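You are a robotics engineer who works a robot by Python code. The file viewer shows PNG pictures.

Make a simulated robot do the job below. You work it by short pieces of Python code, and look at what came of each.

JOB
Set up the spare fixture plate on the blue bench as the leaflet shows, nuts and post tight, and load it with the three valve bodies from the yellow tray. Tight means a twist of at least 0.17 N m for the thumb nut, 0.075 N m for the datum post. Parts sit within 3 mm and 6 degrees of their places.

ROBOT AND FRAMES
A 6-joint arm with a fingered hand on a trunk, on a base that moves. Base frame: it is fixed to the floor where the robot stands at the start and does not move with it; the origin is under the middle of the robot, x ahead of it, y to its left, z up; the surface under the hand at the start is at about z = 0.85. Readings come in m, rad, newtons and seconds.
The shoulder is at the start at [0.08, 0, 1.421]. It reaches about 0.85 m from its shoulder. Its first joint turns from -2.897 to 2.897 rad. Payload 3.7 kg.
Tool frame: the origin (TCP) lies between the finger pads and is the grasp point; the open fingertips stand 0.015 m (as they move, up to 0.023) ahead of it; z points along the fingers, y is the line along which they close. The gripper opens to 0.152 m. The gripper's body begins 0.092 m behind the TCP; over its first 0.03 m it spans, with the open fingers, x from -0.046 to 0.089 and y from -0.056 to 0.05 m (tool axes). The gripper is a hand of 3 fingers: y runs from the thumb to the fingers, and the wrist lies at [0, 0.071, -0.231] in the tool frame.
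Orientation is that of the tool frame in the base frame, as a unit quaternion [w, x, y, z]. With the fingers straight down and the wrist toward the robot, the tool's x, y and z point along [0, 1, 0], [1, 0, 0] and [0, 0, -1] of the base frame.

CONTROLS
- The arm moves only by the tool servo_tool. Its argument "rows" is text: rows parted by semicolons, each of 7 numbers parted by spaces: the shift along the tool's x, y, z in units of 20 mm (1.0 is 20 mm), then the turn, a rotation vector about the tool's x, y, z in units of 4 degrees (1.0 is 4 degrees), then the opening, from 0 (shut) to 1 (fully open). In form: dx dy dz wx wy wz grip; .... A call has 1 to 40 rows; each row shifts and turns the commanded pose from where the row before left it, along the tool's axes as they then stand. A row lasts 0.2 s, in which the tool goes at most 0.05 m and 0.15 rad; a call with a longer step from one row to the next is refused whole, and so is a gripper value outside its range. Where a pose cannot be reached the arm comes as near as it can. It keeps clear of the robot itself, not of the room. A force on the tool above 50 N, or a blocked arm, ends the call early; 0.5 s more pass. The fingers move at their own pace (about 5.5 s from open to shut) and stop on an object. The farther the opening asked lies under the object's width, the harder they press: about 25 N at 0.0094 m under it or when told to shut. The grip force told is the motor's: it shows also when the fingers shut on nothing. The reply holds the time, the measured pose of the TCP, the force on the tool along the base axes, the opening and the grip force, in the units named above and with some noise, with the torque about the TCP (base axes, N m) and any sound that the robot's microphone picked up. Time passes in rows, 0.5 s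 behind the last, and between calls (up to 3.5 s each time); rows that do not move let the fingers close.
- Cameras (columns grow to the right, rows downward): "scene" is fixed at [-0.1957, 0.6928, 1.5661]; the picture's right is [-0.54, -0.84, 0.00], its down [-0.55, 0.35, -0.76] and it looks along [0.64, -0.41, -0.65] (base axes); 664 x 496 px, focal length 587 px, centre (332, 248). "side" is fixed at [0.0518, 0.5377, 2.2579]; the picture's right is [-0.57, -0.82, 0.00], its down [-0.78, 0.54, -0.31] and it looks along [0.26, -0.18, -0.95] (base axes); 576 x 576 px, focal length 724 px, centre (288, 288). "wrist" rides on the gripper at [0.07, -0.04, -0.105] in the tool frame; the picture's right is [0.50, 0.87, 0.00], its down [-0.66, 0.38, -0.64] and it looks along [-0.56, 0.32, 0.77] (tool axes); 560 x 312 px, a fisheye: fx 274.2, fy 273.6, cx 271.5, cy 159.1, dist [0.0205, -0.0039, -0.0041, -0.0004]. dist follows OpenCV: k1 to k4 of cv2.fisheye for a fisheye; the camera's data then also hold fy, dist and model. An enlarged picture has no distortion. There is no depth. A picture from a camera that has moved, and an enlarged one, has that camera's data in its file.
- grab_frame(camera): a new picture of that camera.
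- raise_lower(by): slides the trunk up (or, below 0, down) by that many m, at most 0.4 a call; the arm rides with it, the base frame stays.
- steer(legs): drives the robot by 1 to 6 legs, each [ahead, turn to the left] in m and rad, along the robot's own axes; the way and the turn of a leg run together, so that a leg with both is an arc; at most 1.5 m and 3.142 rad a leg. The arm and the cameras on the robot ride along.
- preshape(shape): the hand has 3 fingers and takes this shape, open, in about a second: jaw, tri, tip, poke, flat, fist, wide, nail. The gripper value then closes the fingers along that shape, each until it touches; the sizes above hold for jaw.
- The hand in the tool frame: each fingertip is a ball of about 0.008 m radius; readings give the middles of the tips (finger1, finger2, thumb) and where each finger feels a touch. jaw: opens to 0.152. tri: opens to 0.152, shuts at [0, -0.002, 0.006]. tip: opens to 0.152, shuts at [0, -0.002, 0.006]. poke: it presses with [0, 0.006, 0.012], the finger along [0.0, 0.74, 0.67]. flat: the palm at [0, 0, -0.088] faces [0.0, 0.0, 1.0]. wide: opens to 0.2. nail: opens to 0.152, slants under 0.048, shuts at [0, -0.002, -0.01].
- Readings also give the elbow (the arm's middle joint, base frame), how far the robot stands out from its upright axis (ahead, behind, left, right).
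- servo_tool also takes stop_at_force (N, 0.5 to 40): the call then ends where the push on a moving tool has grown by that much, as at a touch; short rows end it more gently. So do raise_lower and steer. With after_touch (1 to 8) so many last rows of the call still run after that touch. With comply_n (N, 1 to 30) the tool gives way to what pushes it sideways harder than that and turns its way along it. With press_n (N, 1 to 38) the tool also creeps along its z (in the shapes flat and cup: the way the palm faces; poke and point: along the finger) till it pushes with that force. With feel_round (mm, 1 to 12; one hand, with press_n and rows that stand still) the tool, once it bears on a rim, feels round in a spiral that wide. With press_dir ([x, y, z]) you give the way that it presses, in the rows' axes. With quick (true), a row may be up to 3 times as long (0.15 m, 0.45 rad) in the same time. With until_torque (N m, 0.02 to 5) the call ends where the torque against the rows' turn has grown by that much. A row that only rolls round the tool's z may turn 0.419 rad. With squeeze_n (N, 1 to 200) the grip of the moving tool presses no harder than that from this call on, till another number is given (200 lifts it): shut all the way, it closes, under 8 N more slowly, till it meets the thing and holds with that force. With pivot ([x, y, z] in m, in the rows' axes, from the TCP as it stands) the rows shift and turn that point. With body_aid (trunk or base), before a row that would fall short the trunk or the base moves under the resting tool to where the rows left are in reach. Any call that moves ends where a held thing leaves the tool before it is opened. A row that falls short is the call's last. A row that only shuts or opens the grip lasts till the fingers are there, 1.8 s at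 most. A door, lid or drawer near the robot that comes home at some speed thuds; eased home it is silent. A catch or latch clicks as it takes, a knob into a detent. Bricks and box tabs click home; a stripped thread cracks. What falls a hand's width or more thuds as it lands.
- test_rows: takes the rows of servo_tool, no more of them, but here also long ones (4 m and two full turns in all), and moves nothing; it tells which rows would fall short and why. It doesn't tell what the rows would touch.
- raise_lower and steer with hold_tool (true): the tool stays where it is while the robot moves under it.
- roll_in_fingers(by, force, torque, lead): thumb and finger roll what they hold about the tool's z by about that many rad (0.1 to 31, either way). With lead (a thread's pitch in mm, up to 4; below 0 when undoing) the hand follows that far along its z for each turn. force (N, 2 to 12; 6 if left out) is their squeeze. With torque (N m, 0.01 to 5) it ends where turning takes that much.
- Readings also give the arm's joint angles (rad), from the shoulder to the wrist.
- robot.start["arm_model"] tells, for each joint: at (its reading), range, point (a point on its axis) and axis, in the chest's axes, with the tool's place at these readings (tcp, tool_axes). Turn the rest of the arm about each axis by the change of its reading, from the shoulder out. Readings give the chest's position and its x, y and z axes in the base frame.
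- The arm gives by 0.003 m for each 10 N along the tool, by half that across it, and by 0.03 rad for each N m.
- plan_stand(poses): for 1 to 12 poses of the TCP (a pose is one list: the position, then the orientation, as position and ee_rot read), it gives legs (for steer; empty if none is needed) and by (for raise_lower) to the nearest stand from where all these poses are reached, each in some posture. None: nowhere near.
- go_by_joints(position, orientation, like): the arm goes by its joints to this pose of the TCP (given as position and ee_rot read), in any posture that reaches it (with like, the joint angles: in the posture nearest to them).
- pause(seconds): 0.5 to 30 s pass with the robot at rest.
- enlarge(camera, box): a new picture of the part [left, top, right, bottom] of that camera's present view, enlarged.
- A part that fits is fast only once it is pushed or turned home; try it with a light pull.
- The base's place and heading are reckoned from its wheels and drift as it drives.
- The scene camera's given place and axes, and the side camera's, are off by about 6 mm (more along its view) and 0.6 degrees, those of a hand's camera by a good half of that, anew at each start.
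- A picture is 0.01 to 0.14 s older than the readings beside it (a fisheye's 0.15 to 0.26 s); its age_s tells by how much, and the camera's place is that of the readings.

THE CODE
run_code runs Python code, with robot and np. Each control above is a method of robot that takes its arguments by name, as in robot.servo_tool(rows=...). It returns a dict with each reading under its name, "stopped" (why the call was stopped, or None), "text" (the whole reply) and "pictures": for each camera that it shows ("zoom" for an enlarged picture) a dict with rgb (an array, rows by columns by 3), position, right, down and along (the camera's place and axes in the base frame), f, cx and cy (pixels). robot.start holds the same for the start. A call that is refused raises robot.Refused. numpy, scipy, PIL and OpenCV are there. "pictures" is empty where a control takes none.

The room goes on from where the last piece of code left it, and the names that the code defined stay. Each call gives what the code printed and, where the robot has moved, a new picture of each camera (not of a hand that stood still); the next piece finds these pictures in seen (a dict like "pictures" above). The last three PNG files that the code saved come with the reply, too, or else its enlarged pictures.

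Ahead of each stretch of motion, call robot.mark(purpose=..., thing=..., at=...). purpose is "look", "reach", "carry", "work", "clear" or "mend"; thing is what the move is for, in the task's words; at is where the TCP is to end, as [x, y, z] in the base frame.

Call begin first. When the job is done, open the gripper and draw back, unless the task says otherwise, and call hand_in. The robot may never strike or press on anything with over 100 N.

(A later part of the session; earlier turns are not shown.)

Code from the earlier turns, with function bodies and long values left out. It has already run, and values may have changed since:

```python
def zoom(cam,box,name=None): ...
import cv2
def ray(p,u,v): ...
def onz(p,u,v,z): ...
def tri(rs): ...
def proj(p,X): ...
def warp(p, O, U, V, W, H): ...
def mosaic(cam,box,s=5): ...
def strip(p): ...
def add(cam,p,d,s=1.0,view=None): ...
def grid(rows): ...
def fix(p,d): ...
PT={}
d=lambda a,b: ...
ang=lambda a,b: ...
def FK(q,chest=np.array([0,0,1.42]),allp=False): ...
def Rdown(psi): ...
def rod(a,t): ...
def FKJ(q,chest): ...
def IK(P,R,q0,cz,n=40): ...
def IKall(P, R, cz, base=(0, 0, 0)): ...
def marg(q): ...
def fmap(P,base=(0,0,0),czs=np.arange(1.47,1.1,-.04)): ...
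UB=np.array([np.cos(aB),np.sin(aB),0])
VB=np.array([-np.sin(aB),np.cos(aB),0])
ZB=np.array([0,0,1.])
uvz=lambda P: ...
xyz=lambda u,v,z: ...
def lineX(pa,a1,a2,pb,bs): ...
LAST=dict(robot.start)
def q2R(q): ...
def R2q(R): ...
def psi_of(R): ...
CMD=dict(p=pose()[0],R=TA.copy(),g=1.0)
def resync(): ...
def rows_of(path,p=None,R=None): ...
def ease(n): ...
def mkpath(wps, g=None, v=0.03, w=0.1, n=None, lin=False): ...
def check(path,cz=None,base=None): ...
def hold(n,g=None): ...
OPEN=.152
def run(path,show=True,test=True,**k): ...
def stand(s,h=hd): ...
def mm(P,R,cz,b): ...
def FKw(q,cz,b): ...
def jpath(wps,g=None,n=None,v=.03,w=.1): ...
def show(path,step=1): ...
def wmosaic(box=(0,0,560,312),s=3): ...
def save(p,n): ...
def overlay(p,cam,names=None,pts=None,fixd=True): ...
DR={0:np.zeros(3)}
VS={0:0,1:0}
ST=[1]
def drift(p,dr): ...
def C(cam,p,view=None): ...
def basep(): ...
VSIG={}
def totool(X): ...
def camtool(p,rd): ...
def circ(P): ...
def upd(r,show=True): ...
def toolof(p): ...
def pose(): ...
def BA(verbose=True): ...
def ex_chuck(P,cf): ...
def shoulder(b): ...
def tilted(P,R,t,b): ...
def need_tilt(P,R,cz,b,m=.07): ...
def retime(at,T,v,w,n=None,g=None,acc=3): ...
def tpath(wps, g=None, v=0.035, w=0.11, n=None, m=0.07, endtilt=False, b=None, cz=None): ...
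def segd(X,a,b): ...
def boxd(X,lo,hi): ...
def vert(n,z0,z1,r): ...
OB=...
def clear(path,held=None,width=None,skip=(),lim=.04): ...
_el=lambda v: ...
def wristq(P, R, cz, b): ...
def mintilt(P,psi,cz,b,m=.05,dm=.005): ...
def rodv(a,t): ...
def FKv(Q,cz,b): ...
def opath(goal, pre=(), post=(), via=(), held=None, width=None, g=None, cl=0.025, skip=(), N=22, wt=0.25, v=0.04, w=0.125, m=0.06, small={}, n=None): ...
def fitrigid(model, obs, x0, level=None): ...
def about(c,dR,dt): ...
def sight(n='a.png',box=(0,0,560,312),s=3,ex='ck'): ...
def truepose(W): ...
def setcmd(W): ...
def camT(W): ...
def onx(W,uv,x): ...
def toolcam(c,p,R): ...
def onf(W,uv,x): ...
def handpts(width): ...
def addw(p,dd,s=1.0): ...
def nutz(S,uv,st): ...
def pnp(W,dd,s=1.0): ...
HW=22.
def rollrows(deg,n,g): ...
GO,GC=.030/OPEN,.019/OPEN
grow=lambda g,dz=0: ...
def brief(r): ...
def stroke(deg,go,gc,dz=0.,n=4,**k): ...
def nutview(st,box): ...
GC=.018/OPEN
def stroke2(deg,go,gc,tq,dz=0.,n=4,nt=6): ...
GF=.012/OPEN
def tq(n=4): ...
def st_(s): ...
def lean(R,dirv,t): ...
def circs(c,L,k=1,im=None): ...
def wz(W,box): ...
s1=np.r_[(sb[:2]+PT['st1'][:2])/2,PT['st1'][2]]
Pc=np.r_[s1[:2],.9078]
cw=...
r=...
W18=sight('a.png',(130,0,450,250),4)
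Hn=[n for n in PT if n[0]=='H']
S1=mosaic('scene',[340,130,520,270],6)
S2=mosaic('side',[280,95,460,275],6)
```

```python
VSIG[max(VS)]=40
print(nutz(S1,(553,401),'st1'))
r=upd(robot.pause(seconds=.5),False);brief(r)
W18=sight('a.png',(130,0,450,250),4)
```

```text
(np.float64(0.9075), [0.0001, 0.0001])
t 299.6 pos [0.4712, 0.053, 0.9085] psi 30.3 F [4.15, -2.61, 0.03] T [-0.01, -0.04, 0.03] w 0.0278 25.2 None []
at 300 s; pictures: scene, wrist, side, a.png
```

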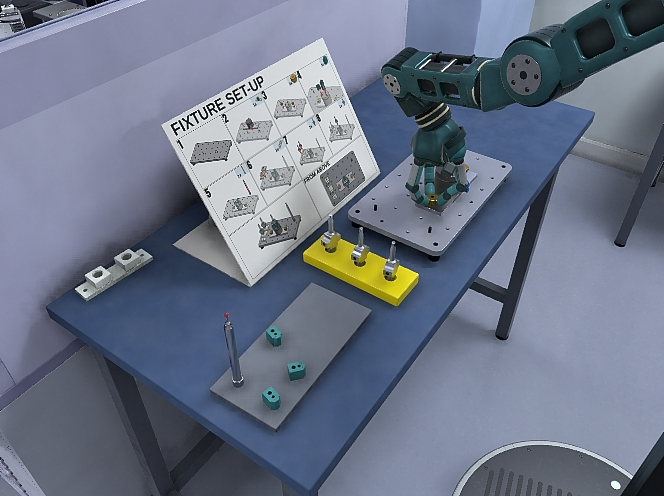

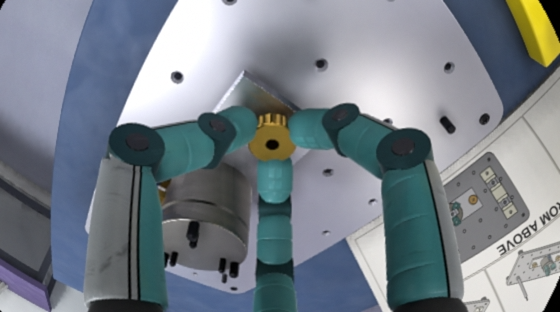

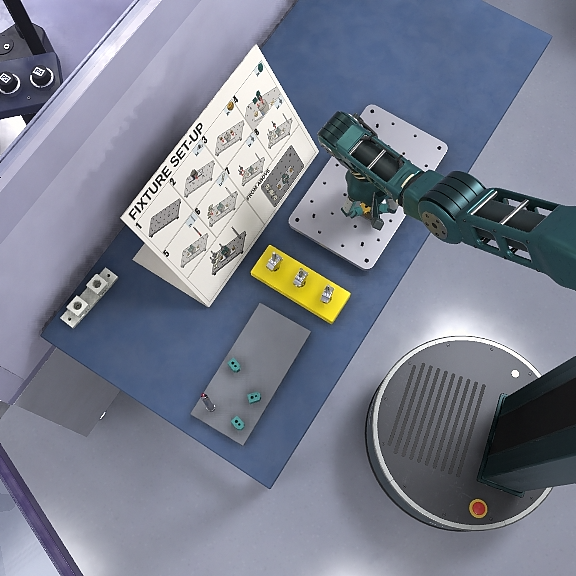

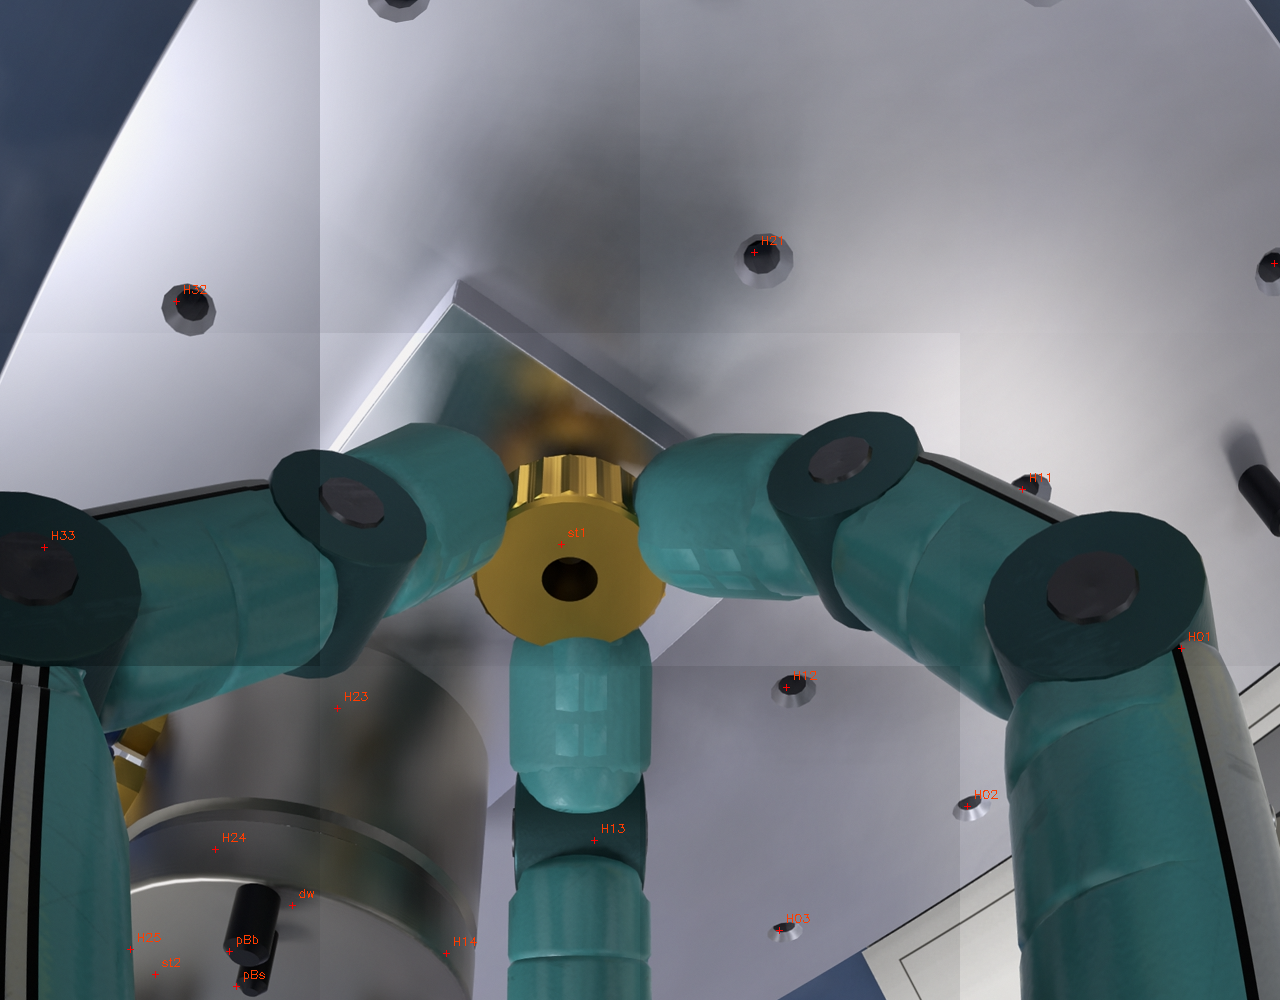

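```python
cw=pnp(W18,dict(H32=(188.5,309.5),H21=(764,260.5),H12=(793.5,690),H02=(970,808),H03=(785,932)),1.3)
def rpose():
    dr=DR[ST[0]];R=rod([0,0,1],dr[2]);return R@np.array(LAST['position'],float)+[dr[0],dr[1],0],R@q2R(LAST['ee_rot'])
print(rpose()[0],CMD['p'],s1)
def stroke3(P,deg,go,gc,tq,first=False,n=6,nt=6,bias=np.zeros(3),psi0=None):
    p,R=rpose();e=R.T@(P-p-bias);e=np.where(np.abs(e)>.0006,e*.8,0)/.02
    back=deg if psi0 is None else (psi0-psi_of(R)+180)%360-180
    rows=grow(go)+rollrows(-back,n,go)+[f'{e[0]*0:.4f} 0 0 0 0 0 {go:.4f}']+grow(gc)
    if np.any(e):
        w=float(rows[1].split()[5]);rows[1]=f'{e[0]:.4f} {e[1]:.4f} {e[2]:.4f} 0 0 {w:.4f} {go:.4f}'
    r=robot.servo_tool(rows=';'.join(rows))
    if r['stopped'] or 'out of reach' in r['text']:upd(r);return r
    q=r['position']
    r=robot.servo_tool(rows=';'.join(rollrows(deg,nt,gc)),until_torque=tq);upd(r,False);print(q,end=' ');brief(r);return r
GO=.032/OPEN;bias=CMD['p']-rpose()[0]
for i in range(8):
    r=stroke3(np.r_[s1[:2],.9072-.0001*i],2*HW,GO,GC,.13,bias=bias*[.5,.5,1],psi0=74.4)
    if r['stopped'] or 'out of reach' in r['text']:break
S1=nutview('st1',[412,180,452,215])
```

```text
pnp max res 1.3 vd [-0.0015 -0.0006 -0.0013  0.0001  0.0008  0.0012] tool [0.4708 0.0526 0.9077] psi 30.07 z [ 0.0022 -0.0081 -1.    ]
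[0.4724 0.0518 0.9085] [0.4708 0.0526 0.9077] [0.4695 0.0525 0.9021]
[0.4683, 0.0548, 0.9085] t 304.3 pos [0.4695, 0.0542, 0.9082] psi 30.9 F [4.4, -1.4, -0.3] T [0.0, 0.0, 0.06] w 0.029 24.5 None []
[0.4679, 0.0552, 0.9088] t 309.1 pos [0.4685, 0.0552, 0.9084] psi 30.7 F [3.2, 0.6, 0.7] T [-0.03, 0.0, 0.02] w 0.0283 25.2 None []
[0.4676, 0.055, 0.9068] t 313.3 pos [0.4694, 0.0558, 0.9074] psi 30.8 F [0.5, 4.8, -0.3] T [0.02, 0.0, 0.01] w 0.0279 25.0 None []
[0.4684, 0.0536, 0.9077] t 317.9 pos [0.4682, 0.0535, 0.9076] psi 30.5 F [1.4, 3.1, 0.2] T [0.0, 0.01, -0.03] w 0.0287 24.7 None []
[0.47, 0.052, 0.9077] t 322.3 pos [0.4695, 0.0514, 0.9076] psi 30.8 F [-0.1, 0.5, 3.1] T [-0.01, 0.01, 0.01] w 0.0281 25.5 None []
[0.4697, 0.0524, 0.9069] t 327.2 pos [0.4694, 0.052, 0.9065] psi 30.5 F [1.5, -0.2, 1.0] T [0.03, 0.0, 0.04] w 0.0272 25.0 None []
[0.4668, 0.0534, 0.9069] t 332.5 pos [0.4663, 0.0549, 0.908] psi 30.7 F [-1.8, 1.2, 0.1] T [0.03, 0.02, 0.02] w 0.0206 6.6 None []
[0.4695, 0.052, 0.9054] t 338.1 pos [0.4691, 0.052, 0.9063] psi 30.4 F [-2.1, 0.5, 0.9] T [0.03, -0.01, 0.06] w 0.0243 16.6 None []
at 338 s; pictures: scene, wrist, side, b.png
```

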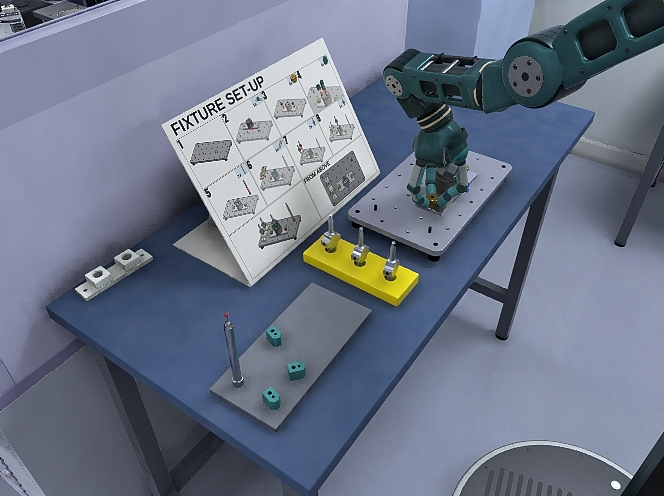

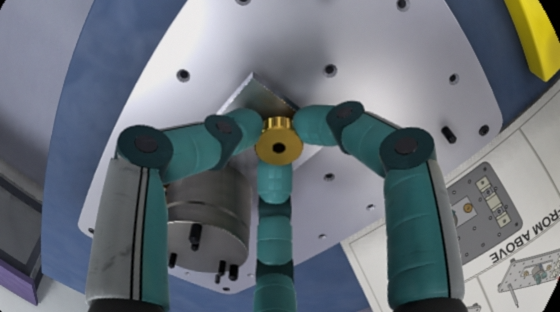

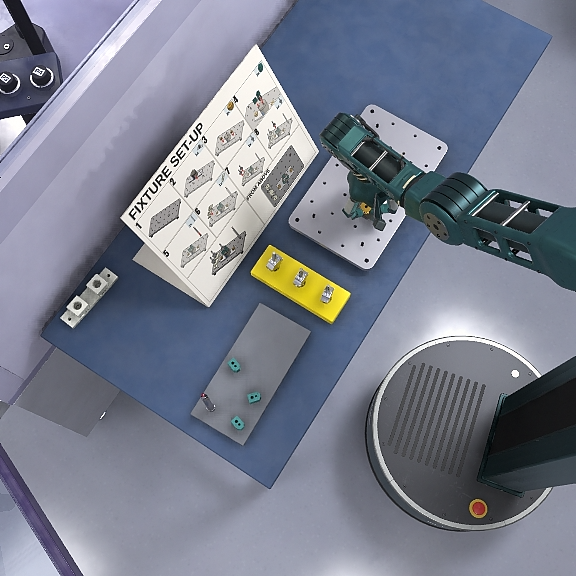

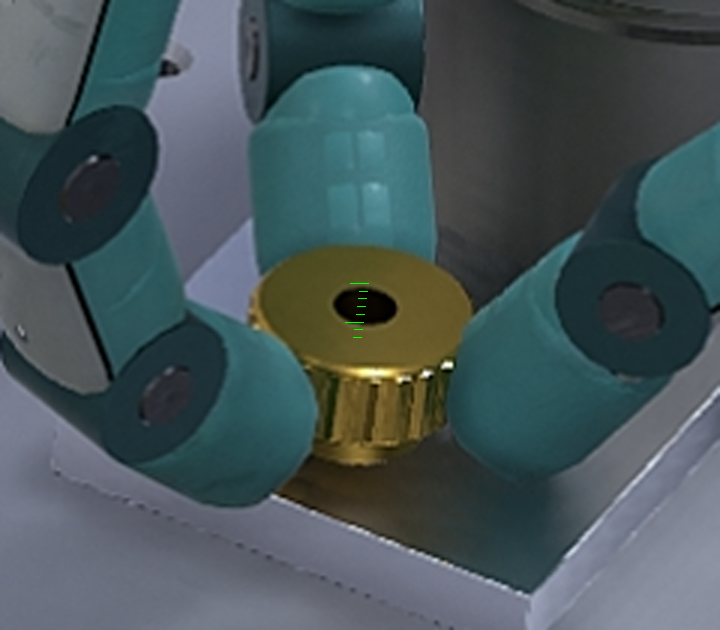

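```python
from scipy import ndimage
def blob(p,uv,rad,frac=.5):
    g=p['rgb'].astype(float).max(2);h,w=g.shape;uu,vv=np.meshgrid(np.arange(w)+.5,np.arange(h)+.5)
    for it in range(3):
        rr=np.hypot(uu-uv[0],vv-uv[1]);lo=np.percentile(g[rr<rad],10);hi=np.percentile(g[(rr>rad*1.2)&(rr<rad*1.8)],15)
        lab,n=ndimage.label((g<lo+frac*(hi-lo))&(rr<rad*1.8))
        if n==0:return None
        k=1+np.argmax([((lab==i+1)&(rr<rad)).sum() for i in range(n)]);m=ndimage.binary_fill_holes(lab==k);uv=np.array([uu[m].mean(),vv[m].mean()])
    return uv
def nutstate(z0):
    S=zoom('scene',[405,177,460,218]);cs=C('scene',S);X0=np.r_[s1[:2],z0]
    uv=blob(S,proj(cs,X0),.0033*S['f']/1.14);X,e=tri([ray(cs,*uv),(s1,ZB)])
    Z=zoom('wrist',[240,110,315,185]);ct=camT(Z);zt=LAST['position'][2]+bias[2]-X[2]
    uw=blob(Z,proj(ct,[0,0,zt]),.0036*Z['f']/.132);o,dd=ray(ct,*uw);N=o+dd*(zt-o[2])/dd[2]
    im=Z['rgb'].copy();cv2.drawMarker(im,tuple(int(a) for a in uw),(0,255,0));save(im,'a.png')
    im=S['rgb'].copy();cv2.drawMarker(im,tuple(int(a) for a in uv),(0,255,0));save(im,'b.png')
    return X[2],N
def stroke4(e,deg,go,gc,tq,psi0,n=6,nt=6):
    back=(psi0-psi_of(rpose()[1])+180)%360-180
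    rows=grow(go)*2+rollrows(-back,n,go)+grow(go)+grow(gc);e=np.array(e)/.02
    w=float(rows[n].split()[5]);rows[n]=f'{e[0]:.4f} {e[1]:.4f} {e[2]:.4f} 0 0 {w:.4f} {go:.4f}'
    if abs(w)*4>8.5:raise ValueError(w)
    r=robot.servo_tool(rows=';'.join(rows))
    if r['stopped'] or 'out of reach' in r['text']:upd(r);return r
    r=robot.servo_tool(rows=';'.join(rollrows(deg,nt,gc)),until_torque=tq);upd(r,False);brief(r);return r
zn,N=nutstate(.907);print(zn,N)
for i in range(4):
    e=np.clip((N-[0,.001,-.0003])*.6,-.001,.001)
    r=stroke4(e,2*HW,GO,GC,.13,74.4)
    zn,N=nutstate(zn);print('   nut z %.5f'%zn,N)
    if r['stopped'] or 'out of reach' in r['text']:break
```

```text
0.9070008323539938 [ 0.0013  0.0018 -0.0015]
t 343.5 pos [0.4696, 0.0516, 0.9074] psi 30.5 F [-1.3, -0.1, -0.3] T [-0.01, 0.04, 0.01] w 0.0214 8.2 None []
   nut z 0.90687 [ 0.0007  0.0006 -0.0003]
t 349.0 pos [0.4699, 0.0519, 0.9071] psi 30.9 F [-0.3, 0.4, 0.7] T [0.0, 0.03, 0.05] w 0.0229 9.6 None []
   nut z 0.90678 [ 0.0008  0.0001 -0.0005]
t 354.8 pos [0.47, 0.0533, 0.9069] psi 30.4 F [0.4, 0.0, 0.0] T [-0.02, -0.01, 0.01] w 0.0243 12.1 None []
   nut z 0.90664 [ 0.0015 -0.     -0.0005]
t 360.5 pos [0.4679, 0.0539, 0.9069] psi 30.9 F [0.1, 1.1, 0.0] T [0.01, -0.02, 0.01] w 0.0236 10.5 None []
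   nut z 0.90651 [ 0.0001  0.0013 -0.0004]
at 361 s; pictures: scene, wrist, side, a.png, b.png
```

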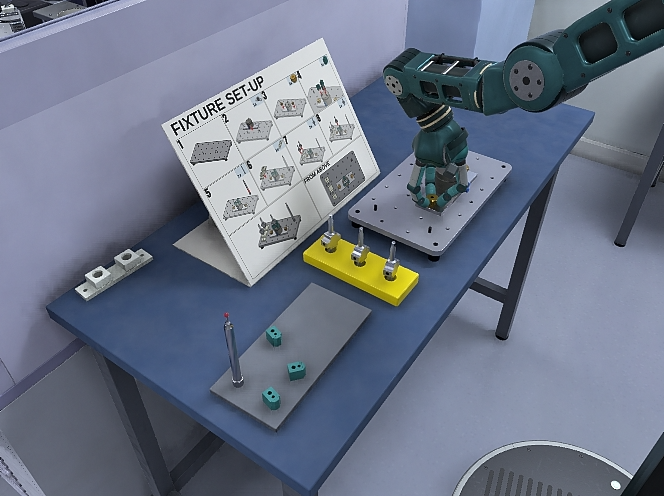

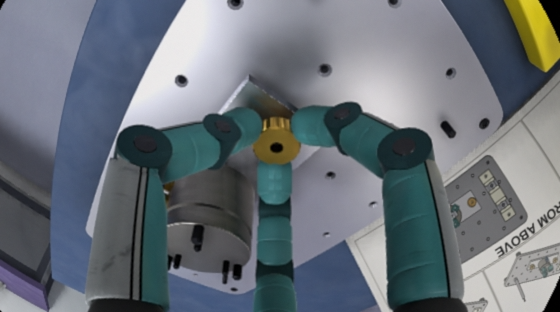

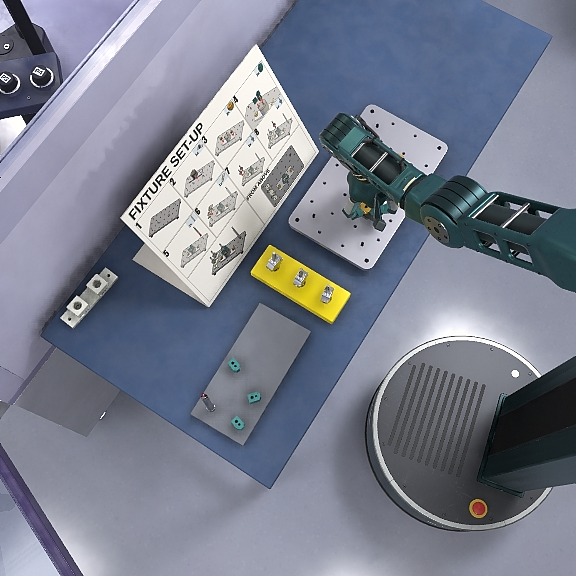

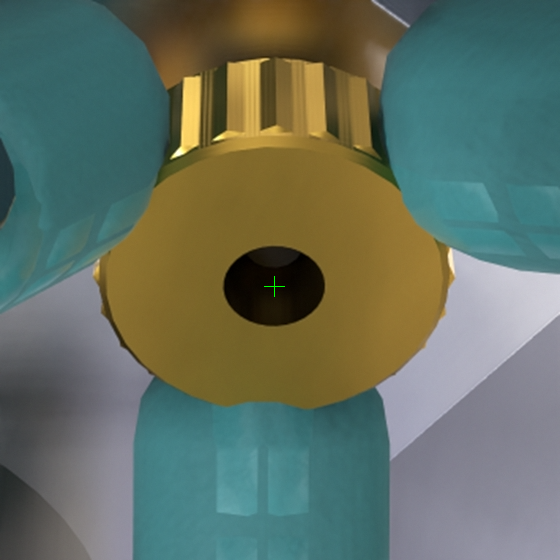

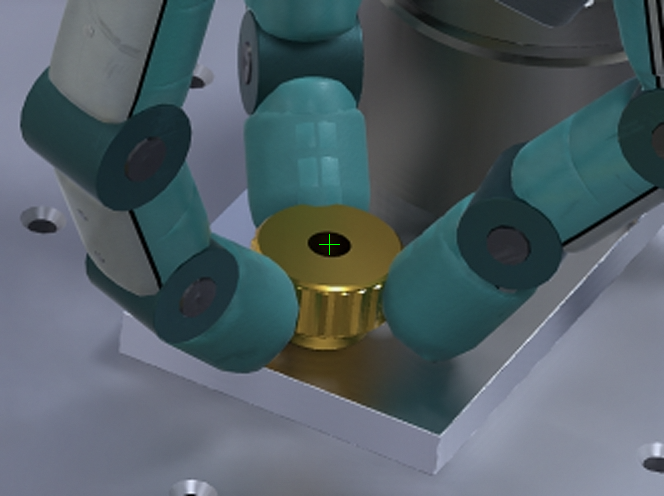

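```python
for i in range(22):
    e=np.clip((N-[0,.001,-.0003 if zn>.9055 else .0006])*.5,-.001,.001)
    r=stroke4(e,2*HW,GO,GC,.12,74.4)
    zn,N=nutstate(zn);print('   nut z %.5f'%zn,N)
    if r['stopped'] or 'out of reach' in r['text'] or r['torque'][2]>.1:break
```

```text
t 366.4 pos [0.4678, 0.0532, 0.908] psi 30.8 F [-0.5, 0.0, 0.1] T [-0.01, -0.01, 0.0] w 0.0236 10.4 None []
   nut z 0.90641 [-0.0011  0.002   0.0008]
t 372.0 pos [0.4693, 0.054, 0.908] psi 30.3 F [1.3, 2.7, -0.1] T [0.0, -0.02, 0.02] w 0.0228 13.2 None []
   nut z 0.90629 [-0.0011  0.0011  0.0009]
t 377.7 pos [0.4684, 0.0535, 0.9063] psi 30.5 F [-2.0, 0.2, 0.5] T [-0.01, 0.06, 0.0] w 0.0236 11.9 None []
   nut z 0.90616 [ 0.0004  0.0008 -0.0006]
t 383.0 pos [0.4688, 0.053, 0.9061] psi 31.2 F [-0.1, 2.3, -0.1] T [0.01, 0.03, 0.01] w 0.023 13.3 None []
   nut z 0.90604 [ 0.0009  0.0008 -0.0007]
t 388.7 pos [0.4672, 0.0526, 0.907] psi 30.4 F [1.2, 0.5, -0.5] T [0.01, 0.03, 0.01] w 0.0237 10.8 None []
   nut z 0.90593 [0.     0.001  0.0003]
t 394.2 pos [0.4693, 0.053, 0.9074] psi 30.5 F [-0.2, 0.2, -0.4] T [0.03, -0.03, 0.02] w 0.0245 12.4 None []
   nut z 0.90581 [-0.0001  0.0012  0.0008]
t 399.4 pos [0.4679, 0.0537, 0.9081] psi 30.7 F [1.4, 0.4, -0.6] T [0.0, 0.0, -0.01] w 0.0216 9.4 None []
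   nut z 0.90567 [-0.0017  0.0015  0.0016]
t 405.4 pos [0.4703, 0.0543, 0.9049] psi 30.6 F [-0.9, 1.9, 0.1] T [0.1, 0.02, 0.02] w 0.0227 12.0 None []
   nut z 0.90559 [-0.0001  0.0006 -0.0015]
t 411.3 pos [0.469, 0.0527, 0.9045] psi 30.8 F [-0.3, 0.0, 0.2] T [-0.04, 0.02, 0.04] w 0.0228 8.9 None []
   nut z 0.90545 [ 0.0011  0.0012 -0.0017]
t 416.8 pos [0.4682, 0.0524, 0.9062] psi 30.7 F [-0.9, 0.4, -0.5] T [0.0, 0.0, 0.0] w 0.022 9.3 None []
   nut z 0.90531 [0.0003 0.0008 0.0001]
t 422.4 pos [0.4672, 0.0534, 0.9076] psi 30.7 F [-1.1, 0.0, 0.5] T [-0.01, 0.01, -0.01] w 0.0233 9.8 None []
   nut z 0.90523 [-0.0003  0.002   0.0016]
t 429.0 pos [0.4683, 0.0531, 0.9064] psi 30.8 F [0.3, -0.4, 1.0] T [-0.02, -0.02, 0.02] w 0.0221 8.2 None []
   nut z 0.90510 [-0.0001  0.001   0.0005]
t 435.2 pos [0.4691, 0.0534, 0.9073] psi 30.5 F [-0.4, 0.3, -2.3] T [-0.04, 0.01, 0.03] w 0.022 8.0 None []
   nut z 0.90499 [-0.0005  0.0012  0.0015]
t 440.8 pos [0.4684, 0.0544, 0.9068] psi 30.5 F [-0.4, 0.6, 0.0] T [-0.04, -0.02, 0.0] w 0.0224 7.5 None []
   nut z 0.90488 [-0.0008  0.0007  0.0011]
t 446.3 pos [0.4699, 0.0529, 0.9055] psi 30.5 F [0.2, -0.1, -0.4] T [0.01, 0.03, 0.07] w 0.0216 7.4 None []
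   nut z 0.90476 [ 0.0006  0.0005 -0.0001]
t 451.7 pos [0.4699, 0.0539, 0.9066] psi 30.9 F [-0.7, -0.3, 0.2] T [0.0, -0.01, 0.12] w 0.0214 9.5 None []
   nut z 0.90467 [0.0005 0.0009 0.0011]
at 452 s; pictures: scene, wrist, side, a.png, b.png
```

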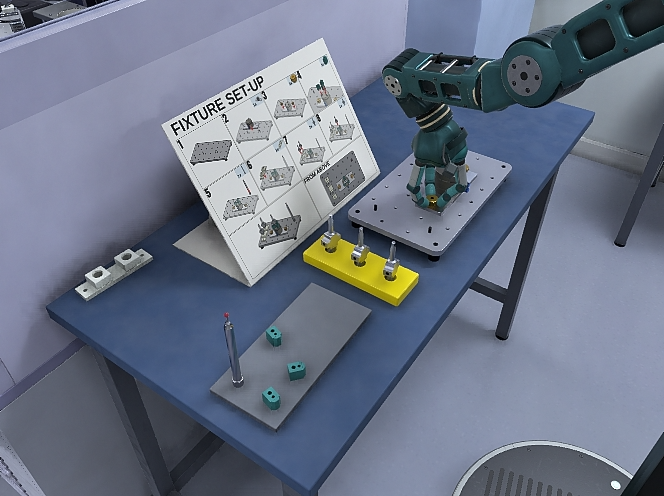

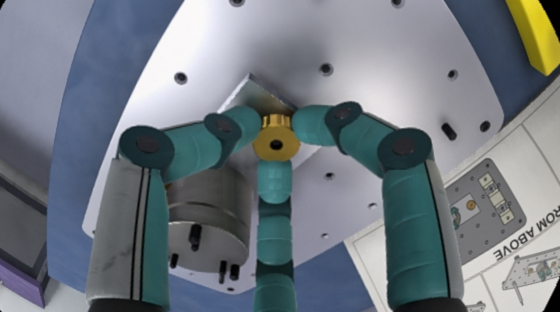

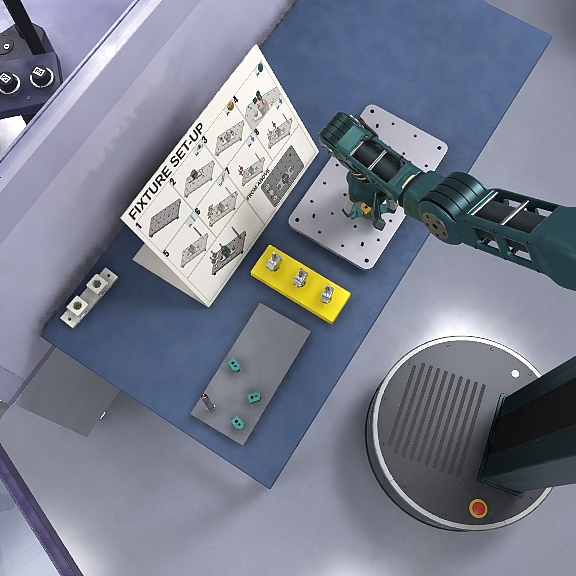

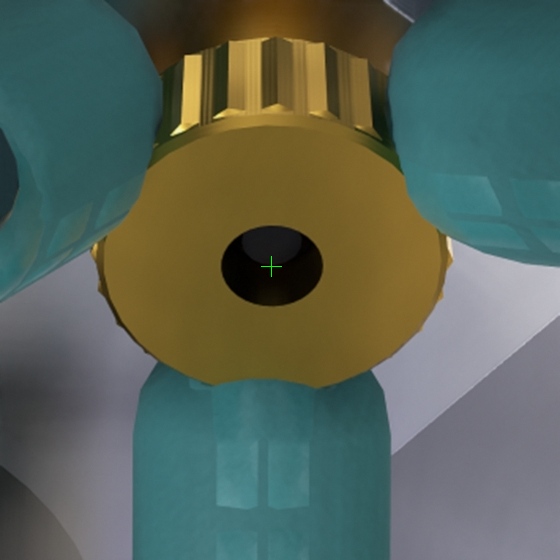

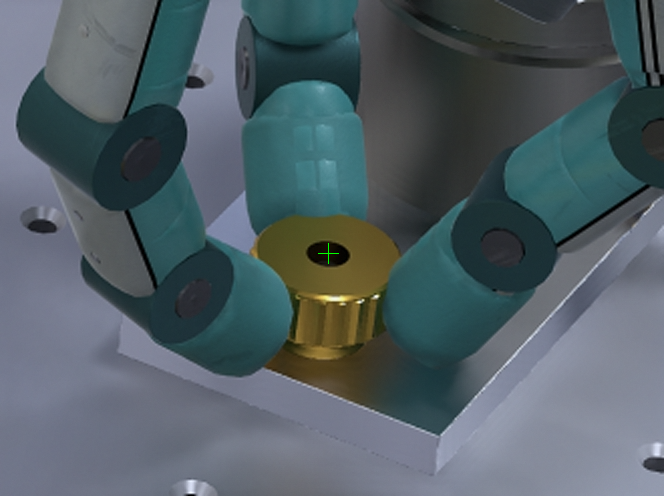

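```python
rows=grow(GO)*2+rollrows(-42,6,GO)+grow(GO,.0007)+grow(GF)*2
r=robot.servo_tool(rows=';'.join(rows))
r=upd(robot.servo_tool(rows=';'.join([f'0 0 0 0 0 {1.6/4} {GF:.4f}']*25),until_torque=.3));brief(r);tq(3)
zn,N=nutstate(zn);print(zn,N)
```

```text
t: 464.0
position: [0.4689, 0.0551, 0.9053]
wrist_force: [0.2, 2.8, 0.2]
torque: [-0.02, -0.04, 0.29]
grip_width: 0.0203
grip_force: 22.1
shape: tip
fingertips: [[0.0121, 0.0075, 0.0054], [-0.0141, 0.0081, 0.0072], [-0.0006, -0.0166, 0.0058]]
touch: [[0.0083, 0.0049, 0.0049], [-0.0111, 0.0054, 0.0058], [-0.0008, -0.0127, 0.0048]]
joint angles: [0.476, 0.679, 0.0, 0.653, -0.312, -1.96, -0.475]
joints allow a turn about the tool's z of: [3.491, -2.443]
trunk travel left (down, up): [-0.836, 0.004]
t 464.0 pos [0.4689, 0.0551, 0.9053] psi 33.7 F [0.2, 2.8, 0.2] T [-0.02, -0.04, 0.29] w 0.0203 22.1 None []
torque [0.29, 0.24, 0.24] 0.257
0.9046256993023442 [-0.0007 -0.0004 -0.0001]
at 465 s; pictures: scene, wrist, side, a.png, b.png
```

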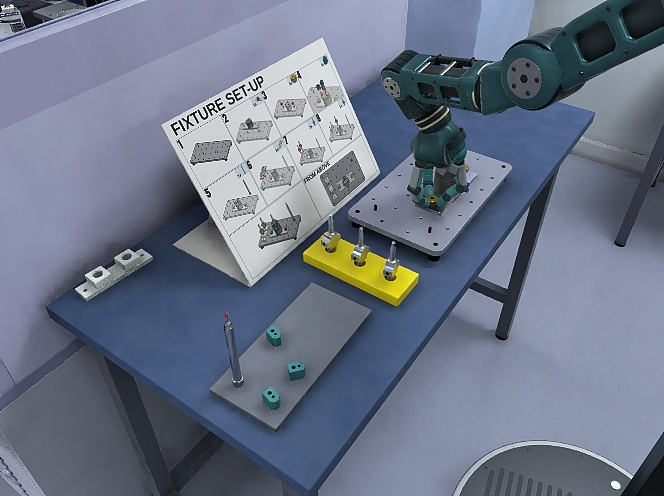

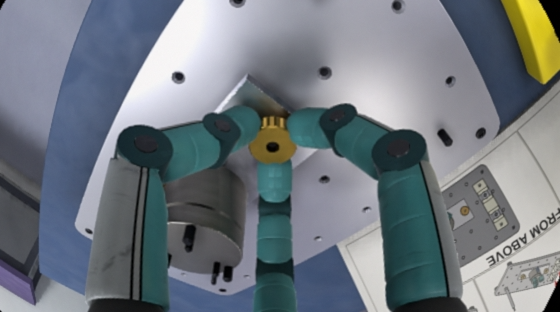

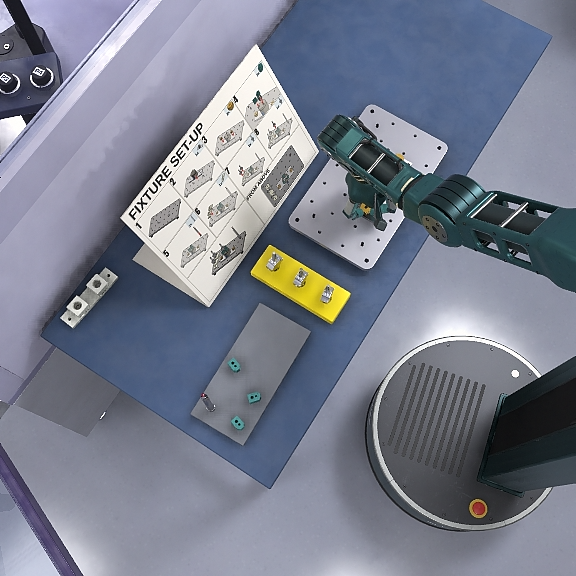

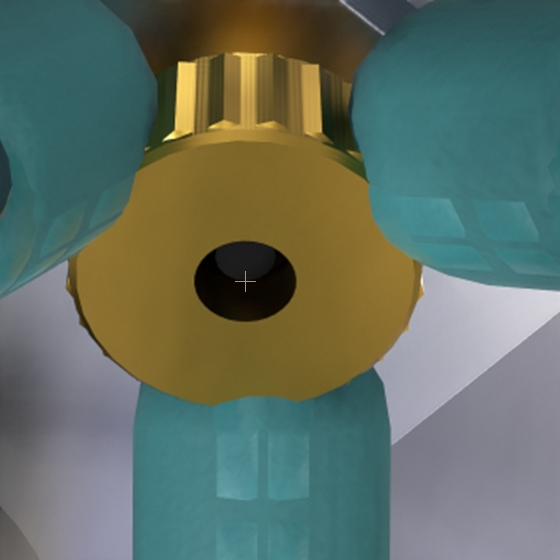

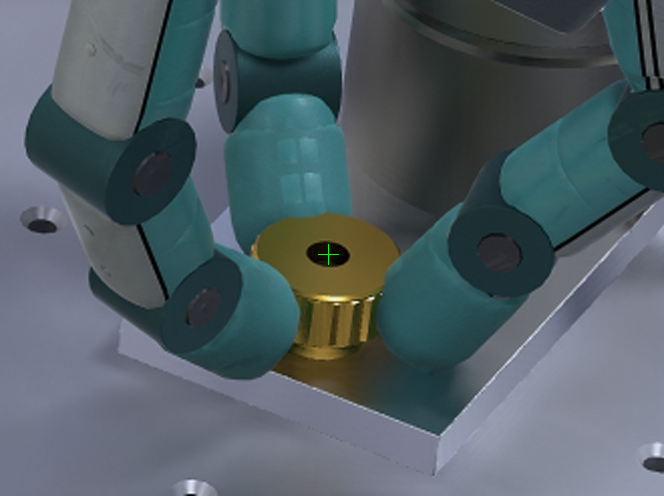

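```python
BA(False)
b0=basep();e2=lambda a:np.array([np.cos(np.radians(a)),np.sin(np.radians(a)),0])
NOSE={j:ang(j+'b',j+'s')%360 for j in('j1','j2','j3')};print(NOSE)
cc=np.mean([PT[f'p{k}{s}'] for k in'ABC' for s in'bs'],0);print(cc,{k:(np.linalg.norm(PT[k]-cc).round(4),np.degrees(np.arctan2(*(cc-PT[k])[[1,0]])).round(1)) for k in PT if k[:2] in('pA','pB','pC')})
JP=dict(j3=(.007,-60,'A',202.4),j1=(.001,0,'C',82.4),j2=(.001,-240,'B',322.4))
for s in(.09,.11,.13,.15):
    print('s',s)
    for j,(c,o,k,nt) in JP.items():
        G=PT[j+'b']+c*e2(NOSE[j]);T=np.r_[(PT[f'p{k}b']+c*e2(nt))[:2],.955]
        print(' ',j,[mm(G+[0,0,z],Rdown(NOSE[j]+o),1.475,st_(s)) for z in(0,.03,.06)],wristq(G,Rdown(NOSE[j]+o),1.475,st_(s))[0].round(3),[mm(T+[0,0,z],Rdown(nt+o),1.475,st_(s)) for z in(0,.02,.045)])
    fmap([.614,-.088,.975],st_(s),[1.475]);fmap([.316,.534,.95],st_(s),[1.475])
for j,(c,o,k,nt) in JP.items():
    G=PT[j+'b']+c*e2(NOSE[j]);print(j,end=' ');clear([(G+[0,0,z],Rdown(NOSE[j]+o),.034/OPEN) for z in(.04,.02,0)],skip=(j,))
```

```text
{'j1': np.float64(185.1192328557836), 'j2': np.float64(253.29350781682433), 'j3': np.float64(188.0733294089163)}
[ 0.4943 -0.0092  0.9443] {'pAb': (np.float64(0.0246), np.float64(-157.5)), 'pAs': (np.float64(0.0165), np.float64(-157.2)), 'pBb': (np.float64(0.0245), np.float64(-37.4)), 'pBs': (np.float64(0.0164), np.float64(-37.5)), 'pCb': (np.float64(0.0247), np.float64(82.7)), 'pCs': (np.float64(0.0164), np.float64(81.8))}
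s 0.09
  j3 ['  -  ', ' 0.20', ' 0.06'] 0.612 [' 0.40', ' 0.37', ' 0.34']
  j1 [' 0.82', ' 0.72', ' 0.63'] 0.543 [' 0.23', ' 0.18', ' 0.11']
  j2 [' 0.17', ' 0.04', '-0.07'] 0.585 [' 0.15', ' 0.10', ' 0.03']
1.48 |246765444|         |      344|5667531.0|2
1.48 |5676420.1|357655433|3        |    33344|5
s 0.11
  j3 [' 0.29', ' 0.12', '-0.00'] 0.601 [' 0.36', ' 0.33', ' 0.30']
  j1 [' 0.78', ' 0.68', ' 0.59'] 0.531 [' 0.24', ' 0.19', ' 0.12']
  j2 [' 0.12', ' 0.00', '-0.10'] 0.571 [' 0.16', ' 0.11', ' 0.04']
1.48 |357655433|3        |     3334|5566420.0|3
1.48 |5666420.1|357654332|111      |   112234|5
s 0.13
  j3 [' 0.20', ' 0.06', '-0.06'] 0.59 [' 0.31', ' 0.29', ' 0.26']
  j1 [' 0.74', ' 0.65', ' 0.56'] 0.519 [' 0.25', ' 0.20', ' 0.13']
  j2 [' 0.09', '-0.02', '-0.12'] 0.558 [' 0.17', ' 0.12', ' 0.05']
1.48 |357654332|22       |    22234|5566420.1|3
1.48 |4566420.1|357654322|1000000 0|000001223|4
s 0.15
  j3 [' 0.13', ' 0.00', '-0.11'] 0.579 [' 0.26', ' 0.24', ' 0.22']
  j1 [' 0.71', ' 0.62', ' 0.52'] 0.507 [' 0.27', ' 0.21', ' 0.14']
  j2 [' 0.07', '-0.04', '-0.13'] 0.544 [' 0.19', ' 0.14', ' 0.07']
1.48 |356554321|111      |  1111234|456531..1|3
1.48 |4566530.0|246654321|00.......|....00123|4
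j3 clearance {'post': (0.01, 2, 36), 'j2': (0.01, 2, 26), 'table': (0.01, 2, 0)}
j1 clearance {'post': (0.019, 0, 19), 'table': (0.01, 2, 0), 'j2': (0.04, 2, 14)}
j2 clearance {'post': (0.008, 0, 7), 'j3': (0.017, 2, 1), 'j1': (0.024, 2, 14), 'table': (0.01, 2, 0)}
at 465 s; pictures: none, as the robot has not moved
```

```python
def resync():CMD['p'],CMD['R']=(pose()[0]+rpose()[0])/2,pose()[1]
resync();robot.mark(purpose='clear',thing='thumb nut',at=[s1[0],s1[1],.98])
g=.034/OPEN;OB['st1']=vert('st1',.85,.893,.0125)
path=hold(2,g)+mkpath([(np.r_[s1[:2],.925],Rdown(47)),(np.r_[s1[:2],.95]+.005*VB,Rdown(65)),(np.r_[s1[:2],.98]+.04*VB-.01*UB,Rdown(88))],n=10,g=g);clear(path);print(check(path))
r=run(path,show=False);brief(r)
G3=PT['j3b']+.007*e2(NOSE['j3'])
robot.mark(purpose='reach',thing='jaw',at=G3.tolist())
r=upd(robot.steer(legs=[[.12,0]]));DR[4]=DR[3].copy();ST[0]=4
r=upd(robot.pause(seconds=1.0),False);resync()
W19=sight('a.png')
```

```text
clearance {'st1': (0.004, 1, 12), 'table': (0.008, 1, 0), 'chuck': (0.001, 1, 24)}
[0.06, 0.06, 0.04, 0.02, -0.01, -0.02, -0.02, -0.01, -0.0, 0.0, 0.01, 0.01]
Traceback (most recent call last):
  File "code74", line 6, in <module>
    r=run(path,show=False);brief(r)
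  File "code13", line 7, in run
    if 'would fall short' in t: raise RuntimeError(t+str(check(path)))
                                ^^^^^^^^^^^^^^^^^^^^^^^^^^^^^^^^^^^^^^
RuntimeError: would fall short: row 6, 7, 9, 12 (row 6: joint 5 at its end (1 is at the shoulder); short by 0.012 m and 0.122 rad; another posture of the arm reaches the last pose; with body_aid the robot looks for a place from which the rows are in reach)
fingertips at the last pose, as now bent (base frame): [[0.432, 0.094, 0.975], [0.459, 0.093, 0.974], [0.444, 0.068, 0.975]][0.06, 0.06, 0.04, 0.02, -0.01, -0.02, -0.02, -0.01, -0.0, 0.0, 0.01, 0.01]
at 465 s; pictures: scene, wrist, side
```

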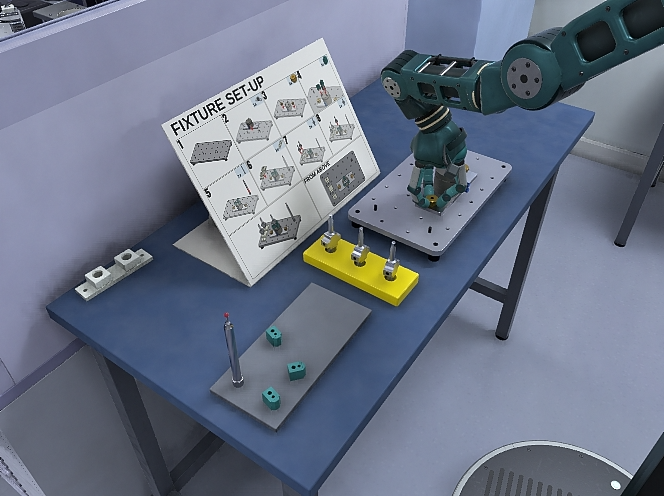

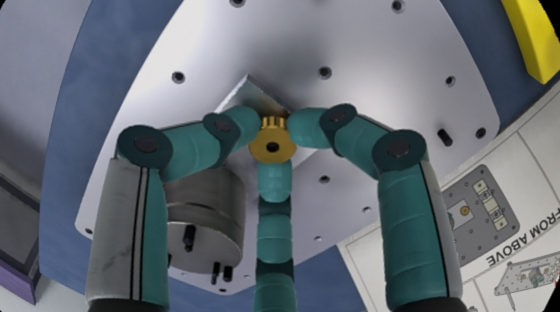

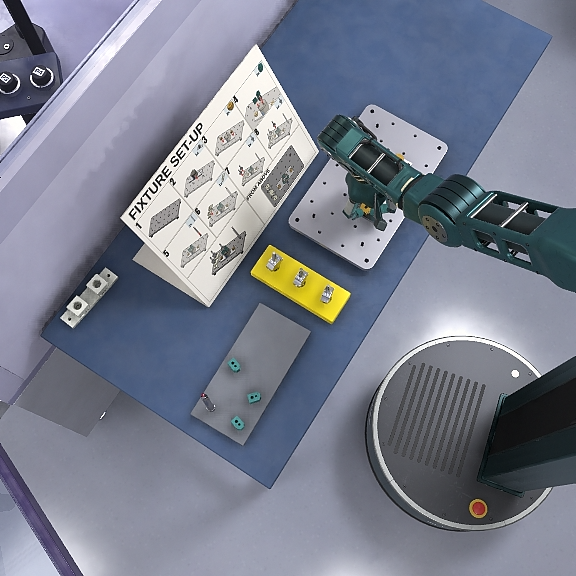

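```python
path=hold(2,g)+mkpath([(np.r_[s1[:2],.911],Rdown(52)),(np.r_[s1[:2],.928]+.003*VB,Rdown(70)),(np.r_[s1[:2],.955]+.02*VB,Rdown(88)),(np.r_[s1[:2],.978]+.04*VB-.005*UB,Rdown(104))],n=14,g=g);clear(path);print(check(path))
r=run(path,show=False);brief(r)
G3=PT['j3b']+.007*e2(NOSE['j3'])
robot.mark(purpose='reach',thing='jaw',at=G3.tolist())
if not r['stopped']:
    r=upd(robot.steer(legs=[[.12,0]]));DR[4]=DR[3].copy();ST[0]=4
    r=upd(robot.pause(seconds=1.0),False);resync()
W19=sight('a.png')
```

```text
clearance {'st1': (0.004, 2, 12), 'table': (0.008, 3, 0), 'chuck': (0.001, 3, 24), 'bp2': (0.038, 6, 3)}
[0.06, 0.06, 0.06, 0.06, 0.06, 0.06, 0.07, 0.08, 0.09, 0.11, 0.12, 0.13, 0.15, 0.16, 0.17, 0.17]
pose err mm [ 1.9  -1.18  0.25] deg [-0.   -0.15 -0.7 ]
t 470.4 pos [0.4494, 0.0882, 0.9786] psi 103.7 F [-0.3, 0.2, -1.4] T [0.0, 0.01, -0.03] w 0.0353 0.1 None []
t: 471.8
position: [0.5444, 0.1564, 0.981]
wrist_force: [-0.6, -0.1, -0.7]
torque: [0.0, -0.05, 0.05]
grip_width: 0.0353
grip_force: 0.0
shape: tip
fingertips: [[0.022, 0.0129, 0.0067], [-0.0223, 0.013, 0.0054], [-0.0009, -0.0249, 0.0052]]
joint angles: [0.293, 0.342, 0.0, 1.525, -0.731, -1.845, -1.703]
trunk travel left (down, up): [-0.836, 0.004]
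at 473 s; pictures: scene, wrist, side, a.png
```

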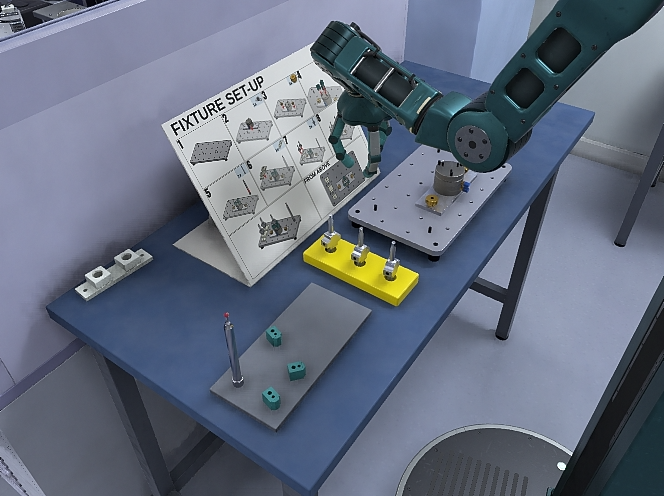

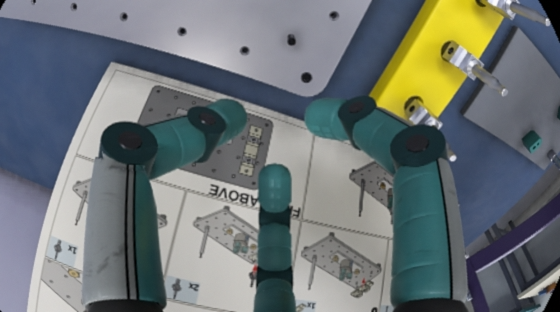

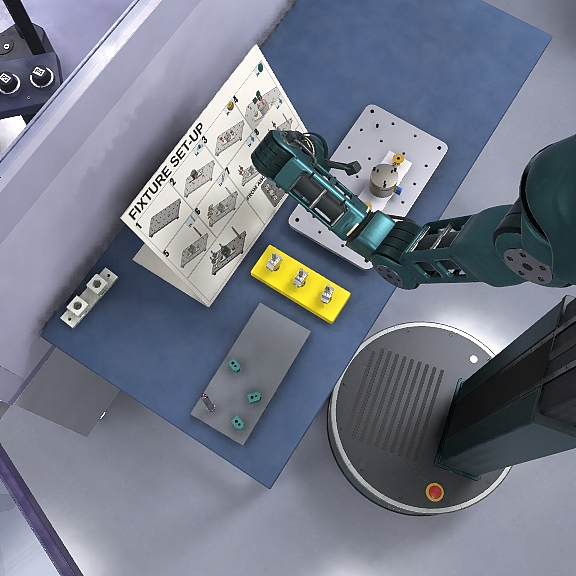

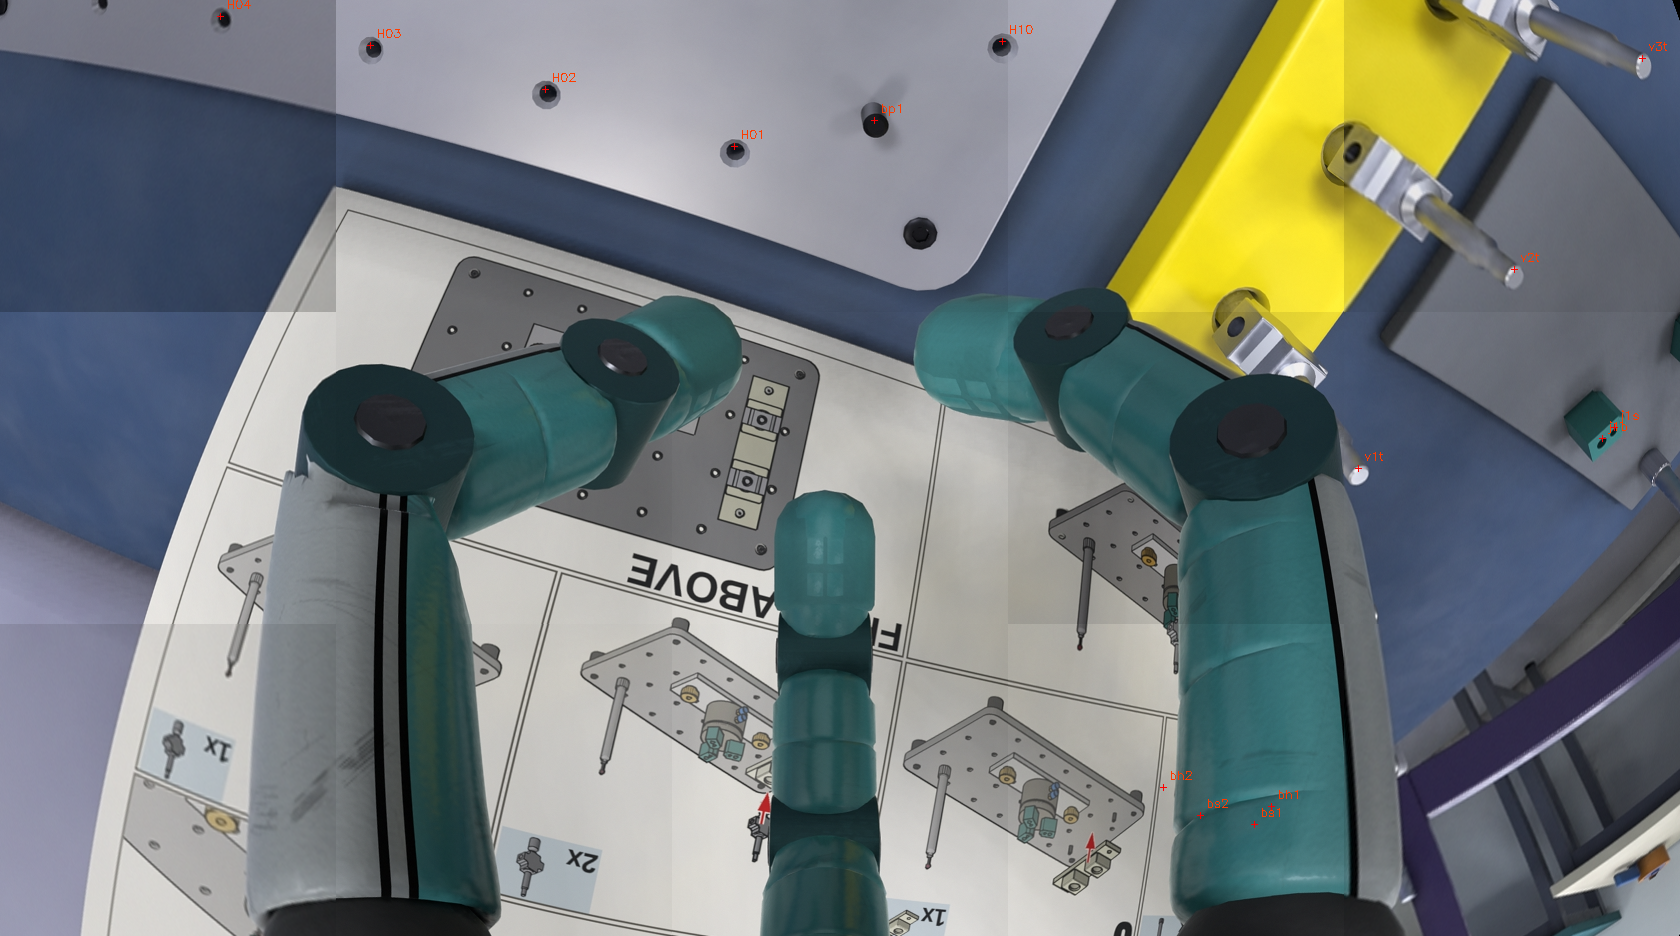

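```python
v=addw(W19,dict(H04=(221,20),H03=(371,50),H02=(546.5,95),H01=(735,153),H10=(1003,48),v1t=(1358.5,475),v2t=(1513.5,277),v3t=(1643.5,66)))
addw(W19,dict(bp1=(876,126.5)),1.5)
BA();setcmd(W19)
Ssc=mosaic('scene',[400,140,500,220],6);Ssi=mosaic('side',[340,140,430,230],6)
pn=[k for k in PT if k[:2] in('pA','pB','pC')]
save(np.hstack([overlay(Ssc,'scene',pn),overlay(Ssi,'side',pn)[:480]]),'a.png')
G3=PT['j3b']+.007*e2(NOSE['j3']);R3=Rdown(NOSE['j3']-60)
path=opath((G3+[0,0,.036],R3),post=[(G3+[0,0,.026],R3)],via=[(xyz(.52,.07,1.0),Rdown(125)),(xyz(.42,.26,.96),Rdown(140))],small=dict(post=.022),g=.034/OPEN,m=.05)
show(path,2);clear(path);print(robot.test_rows(rows=rows_of(path+[(G3,R3,g)]))['text'])
```

```text
wrist 20 rms 0.43 []
wrist 21 rms 0.16 []
ex [1.2 0.3]
{'scene': array([-0.0033, -0.0032,  0.0076, -0.0102, -0.004 ,  0.0004]), 'side': array([-0.0004, -0.    ,  0.0019,  0.0029,  0.0007,  0.0035]), 'wrist': array([-0.002 ,  0.0008,  0.0001,  0.001 ,  0.0004, -0.0044])}
vd {20: array([-0.0001,  0.0002, -0.0006, -0.0005,  0.0014,  0.0002]), 21: array([ 0.    , -0.0003,  0.0004,  0.0007,  0.0002,  0.0002])}
drift {0: array([0., 0., 0.]), 1: array([-0.0015,  0.0018, -0.0041]), 2: array([-0.0013,  0.0014, -0.0052]), 3: array([-0.0005,  0.0007, -0.0053]), 4: array([-0.0011, -0.0011, -0.0038])}
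[ 0.565 -0.057  0.979] psi 105 tilt 0 0.16
[ 0.549 -0.005  0.986] psi 112 tilt 0 0.11
[0.525 0.07  0.992] psi 123 tilt 0 0.06
[0.498 0.142 0.981] psi 133 tilt 0 0.05
[0.468 0.211 0.959] psi 139 tilt 0 0.05
[0.439 0.281 0.939] psi 143 tilt 0 0.05
[0.428 0.353 0.926] psi 138 tilt 1 0.05
[0.431 0.373 0.914] psi 128 tilt 0 0.07
clearance {'valves': (0.025, 5, 24), 'post': (0.014, 15, 36), 'j2': (0.022, 15, 24), 'j3': (0.013, 15, 0), 'table': (0.036, 15, 0)}
every row is in reach
fingertips at the last pose, as now bent (base frame): [[0.228, 0.506, 0.875], [0.263, 0.533, 0.875], [0.269, 0.49, 0.875]]
at 473 s; pictures: scene, wrist, side, a.png
```

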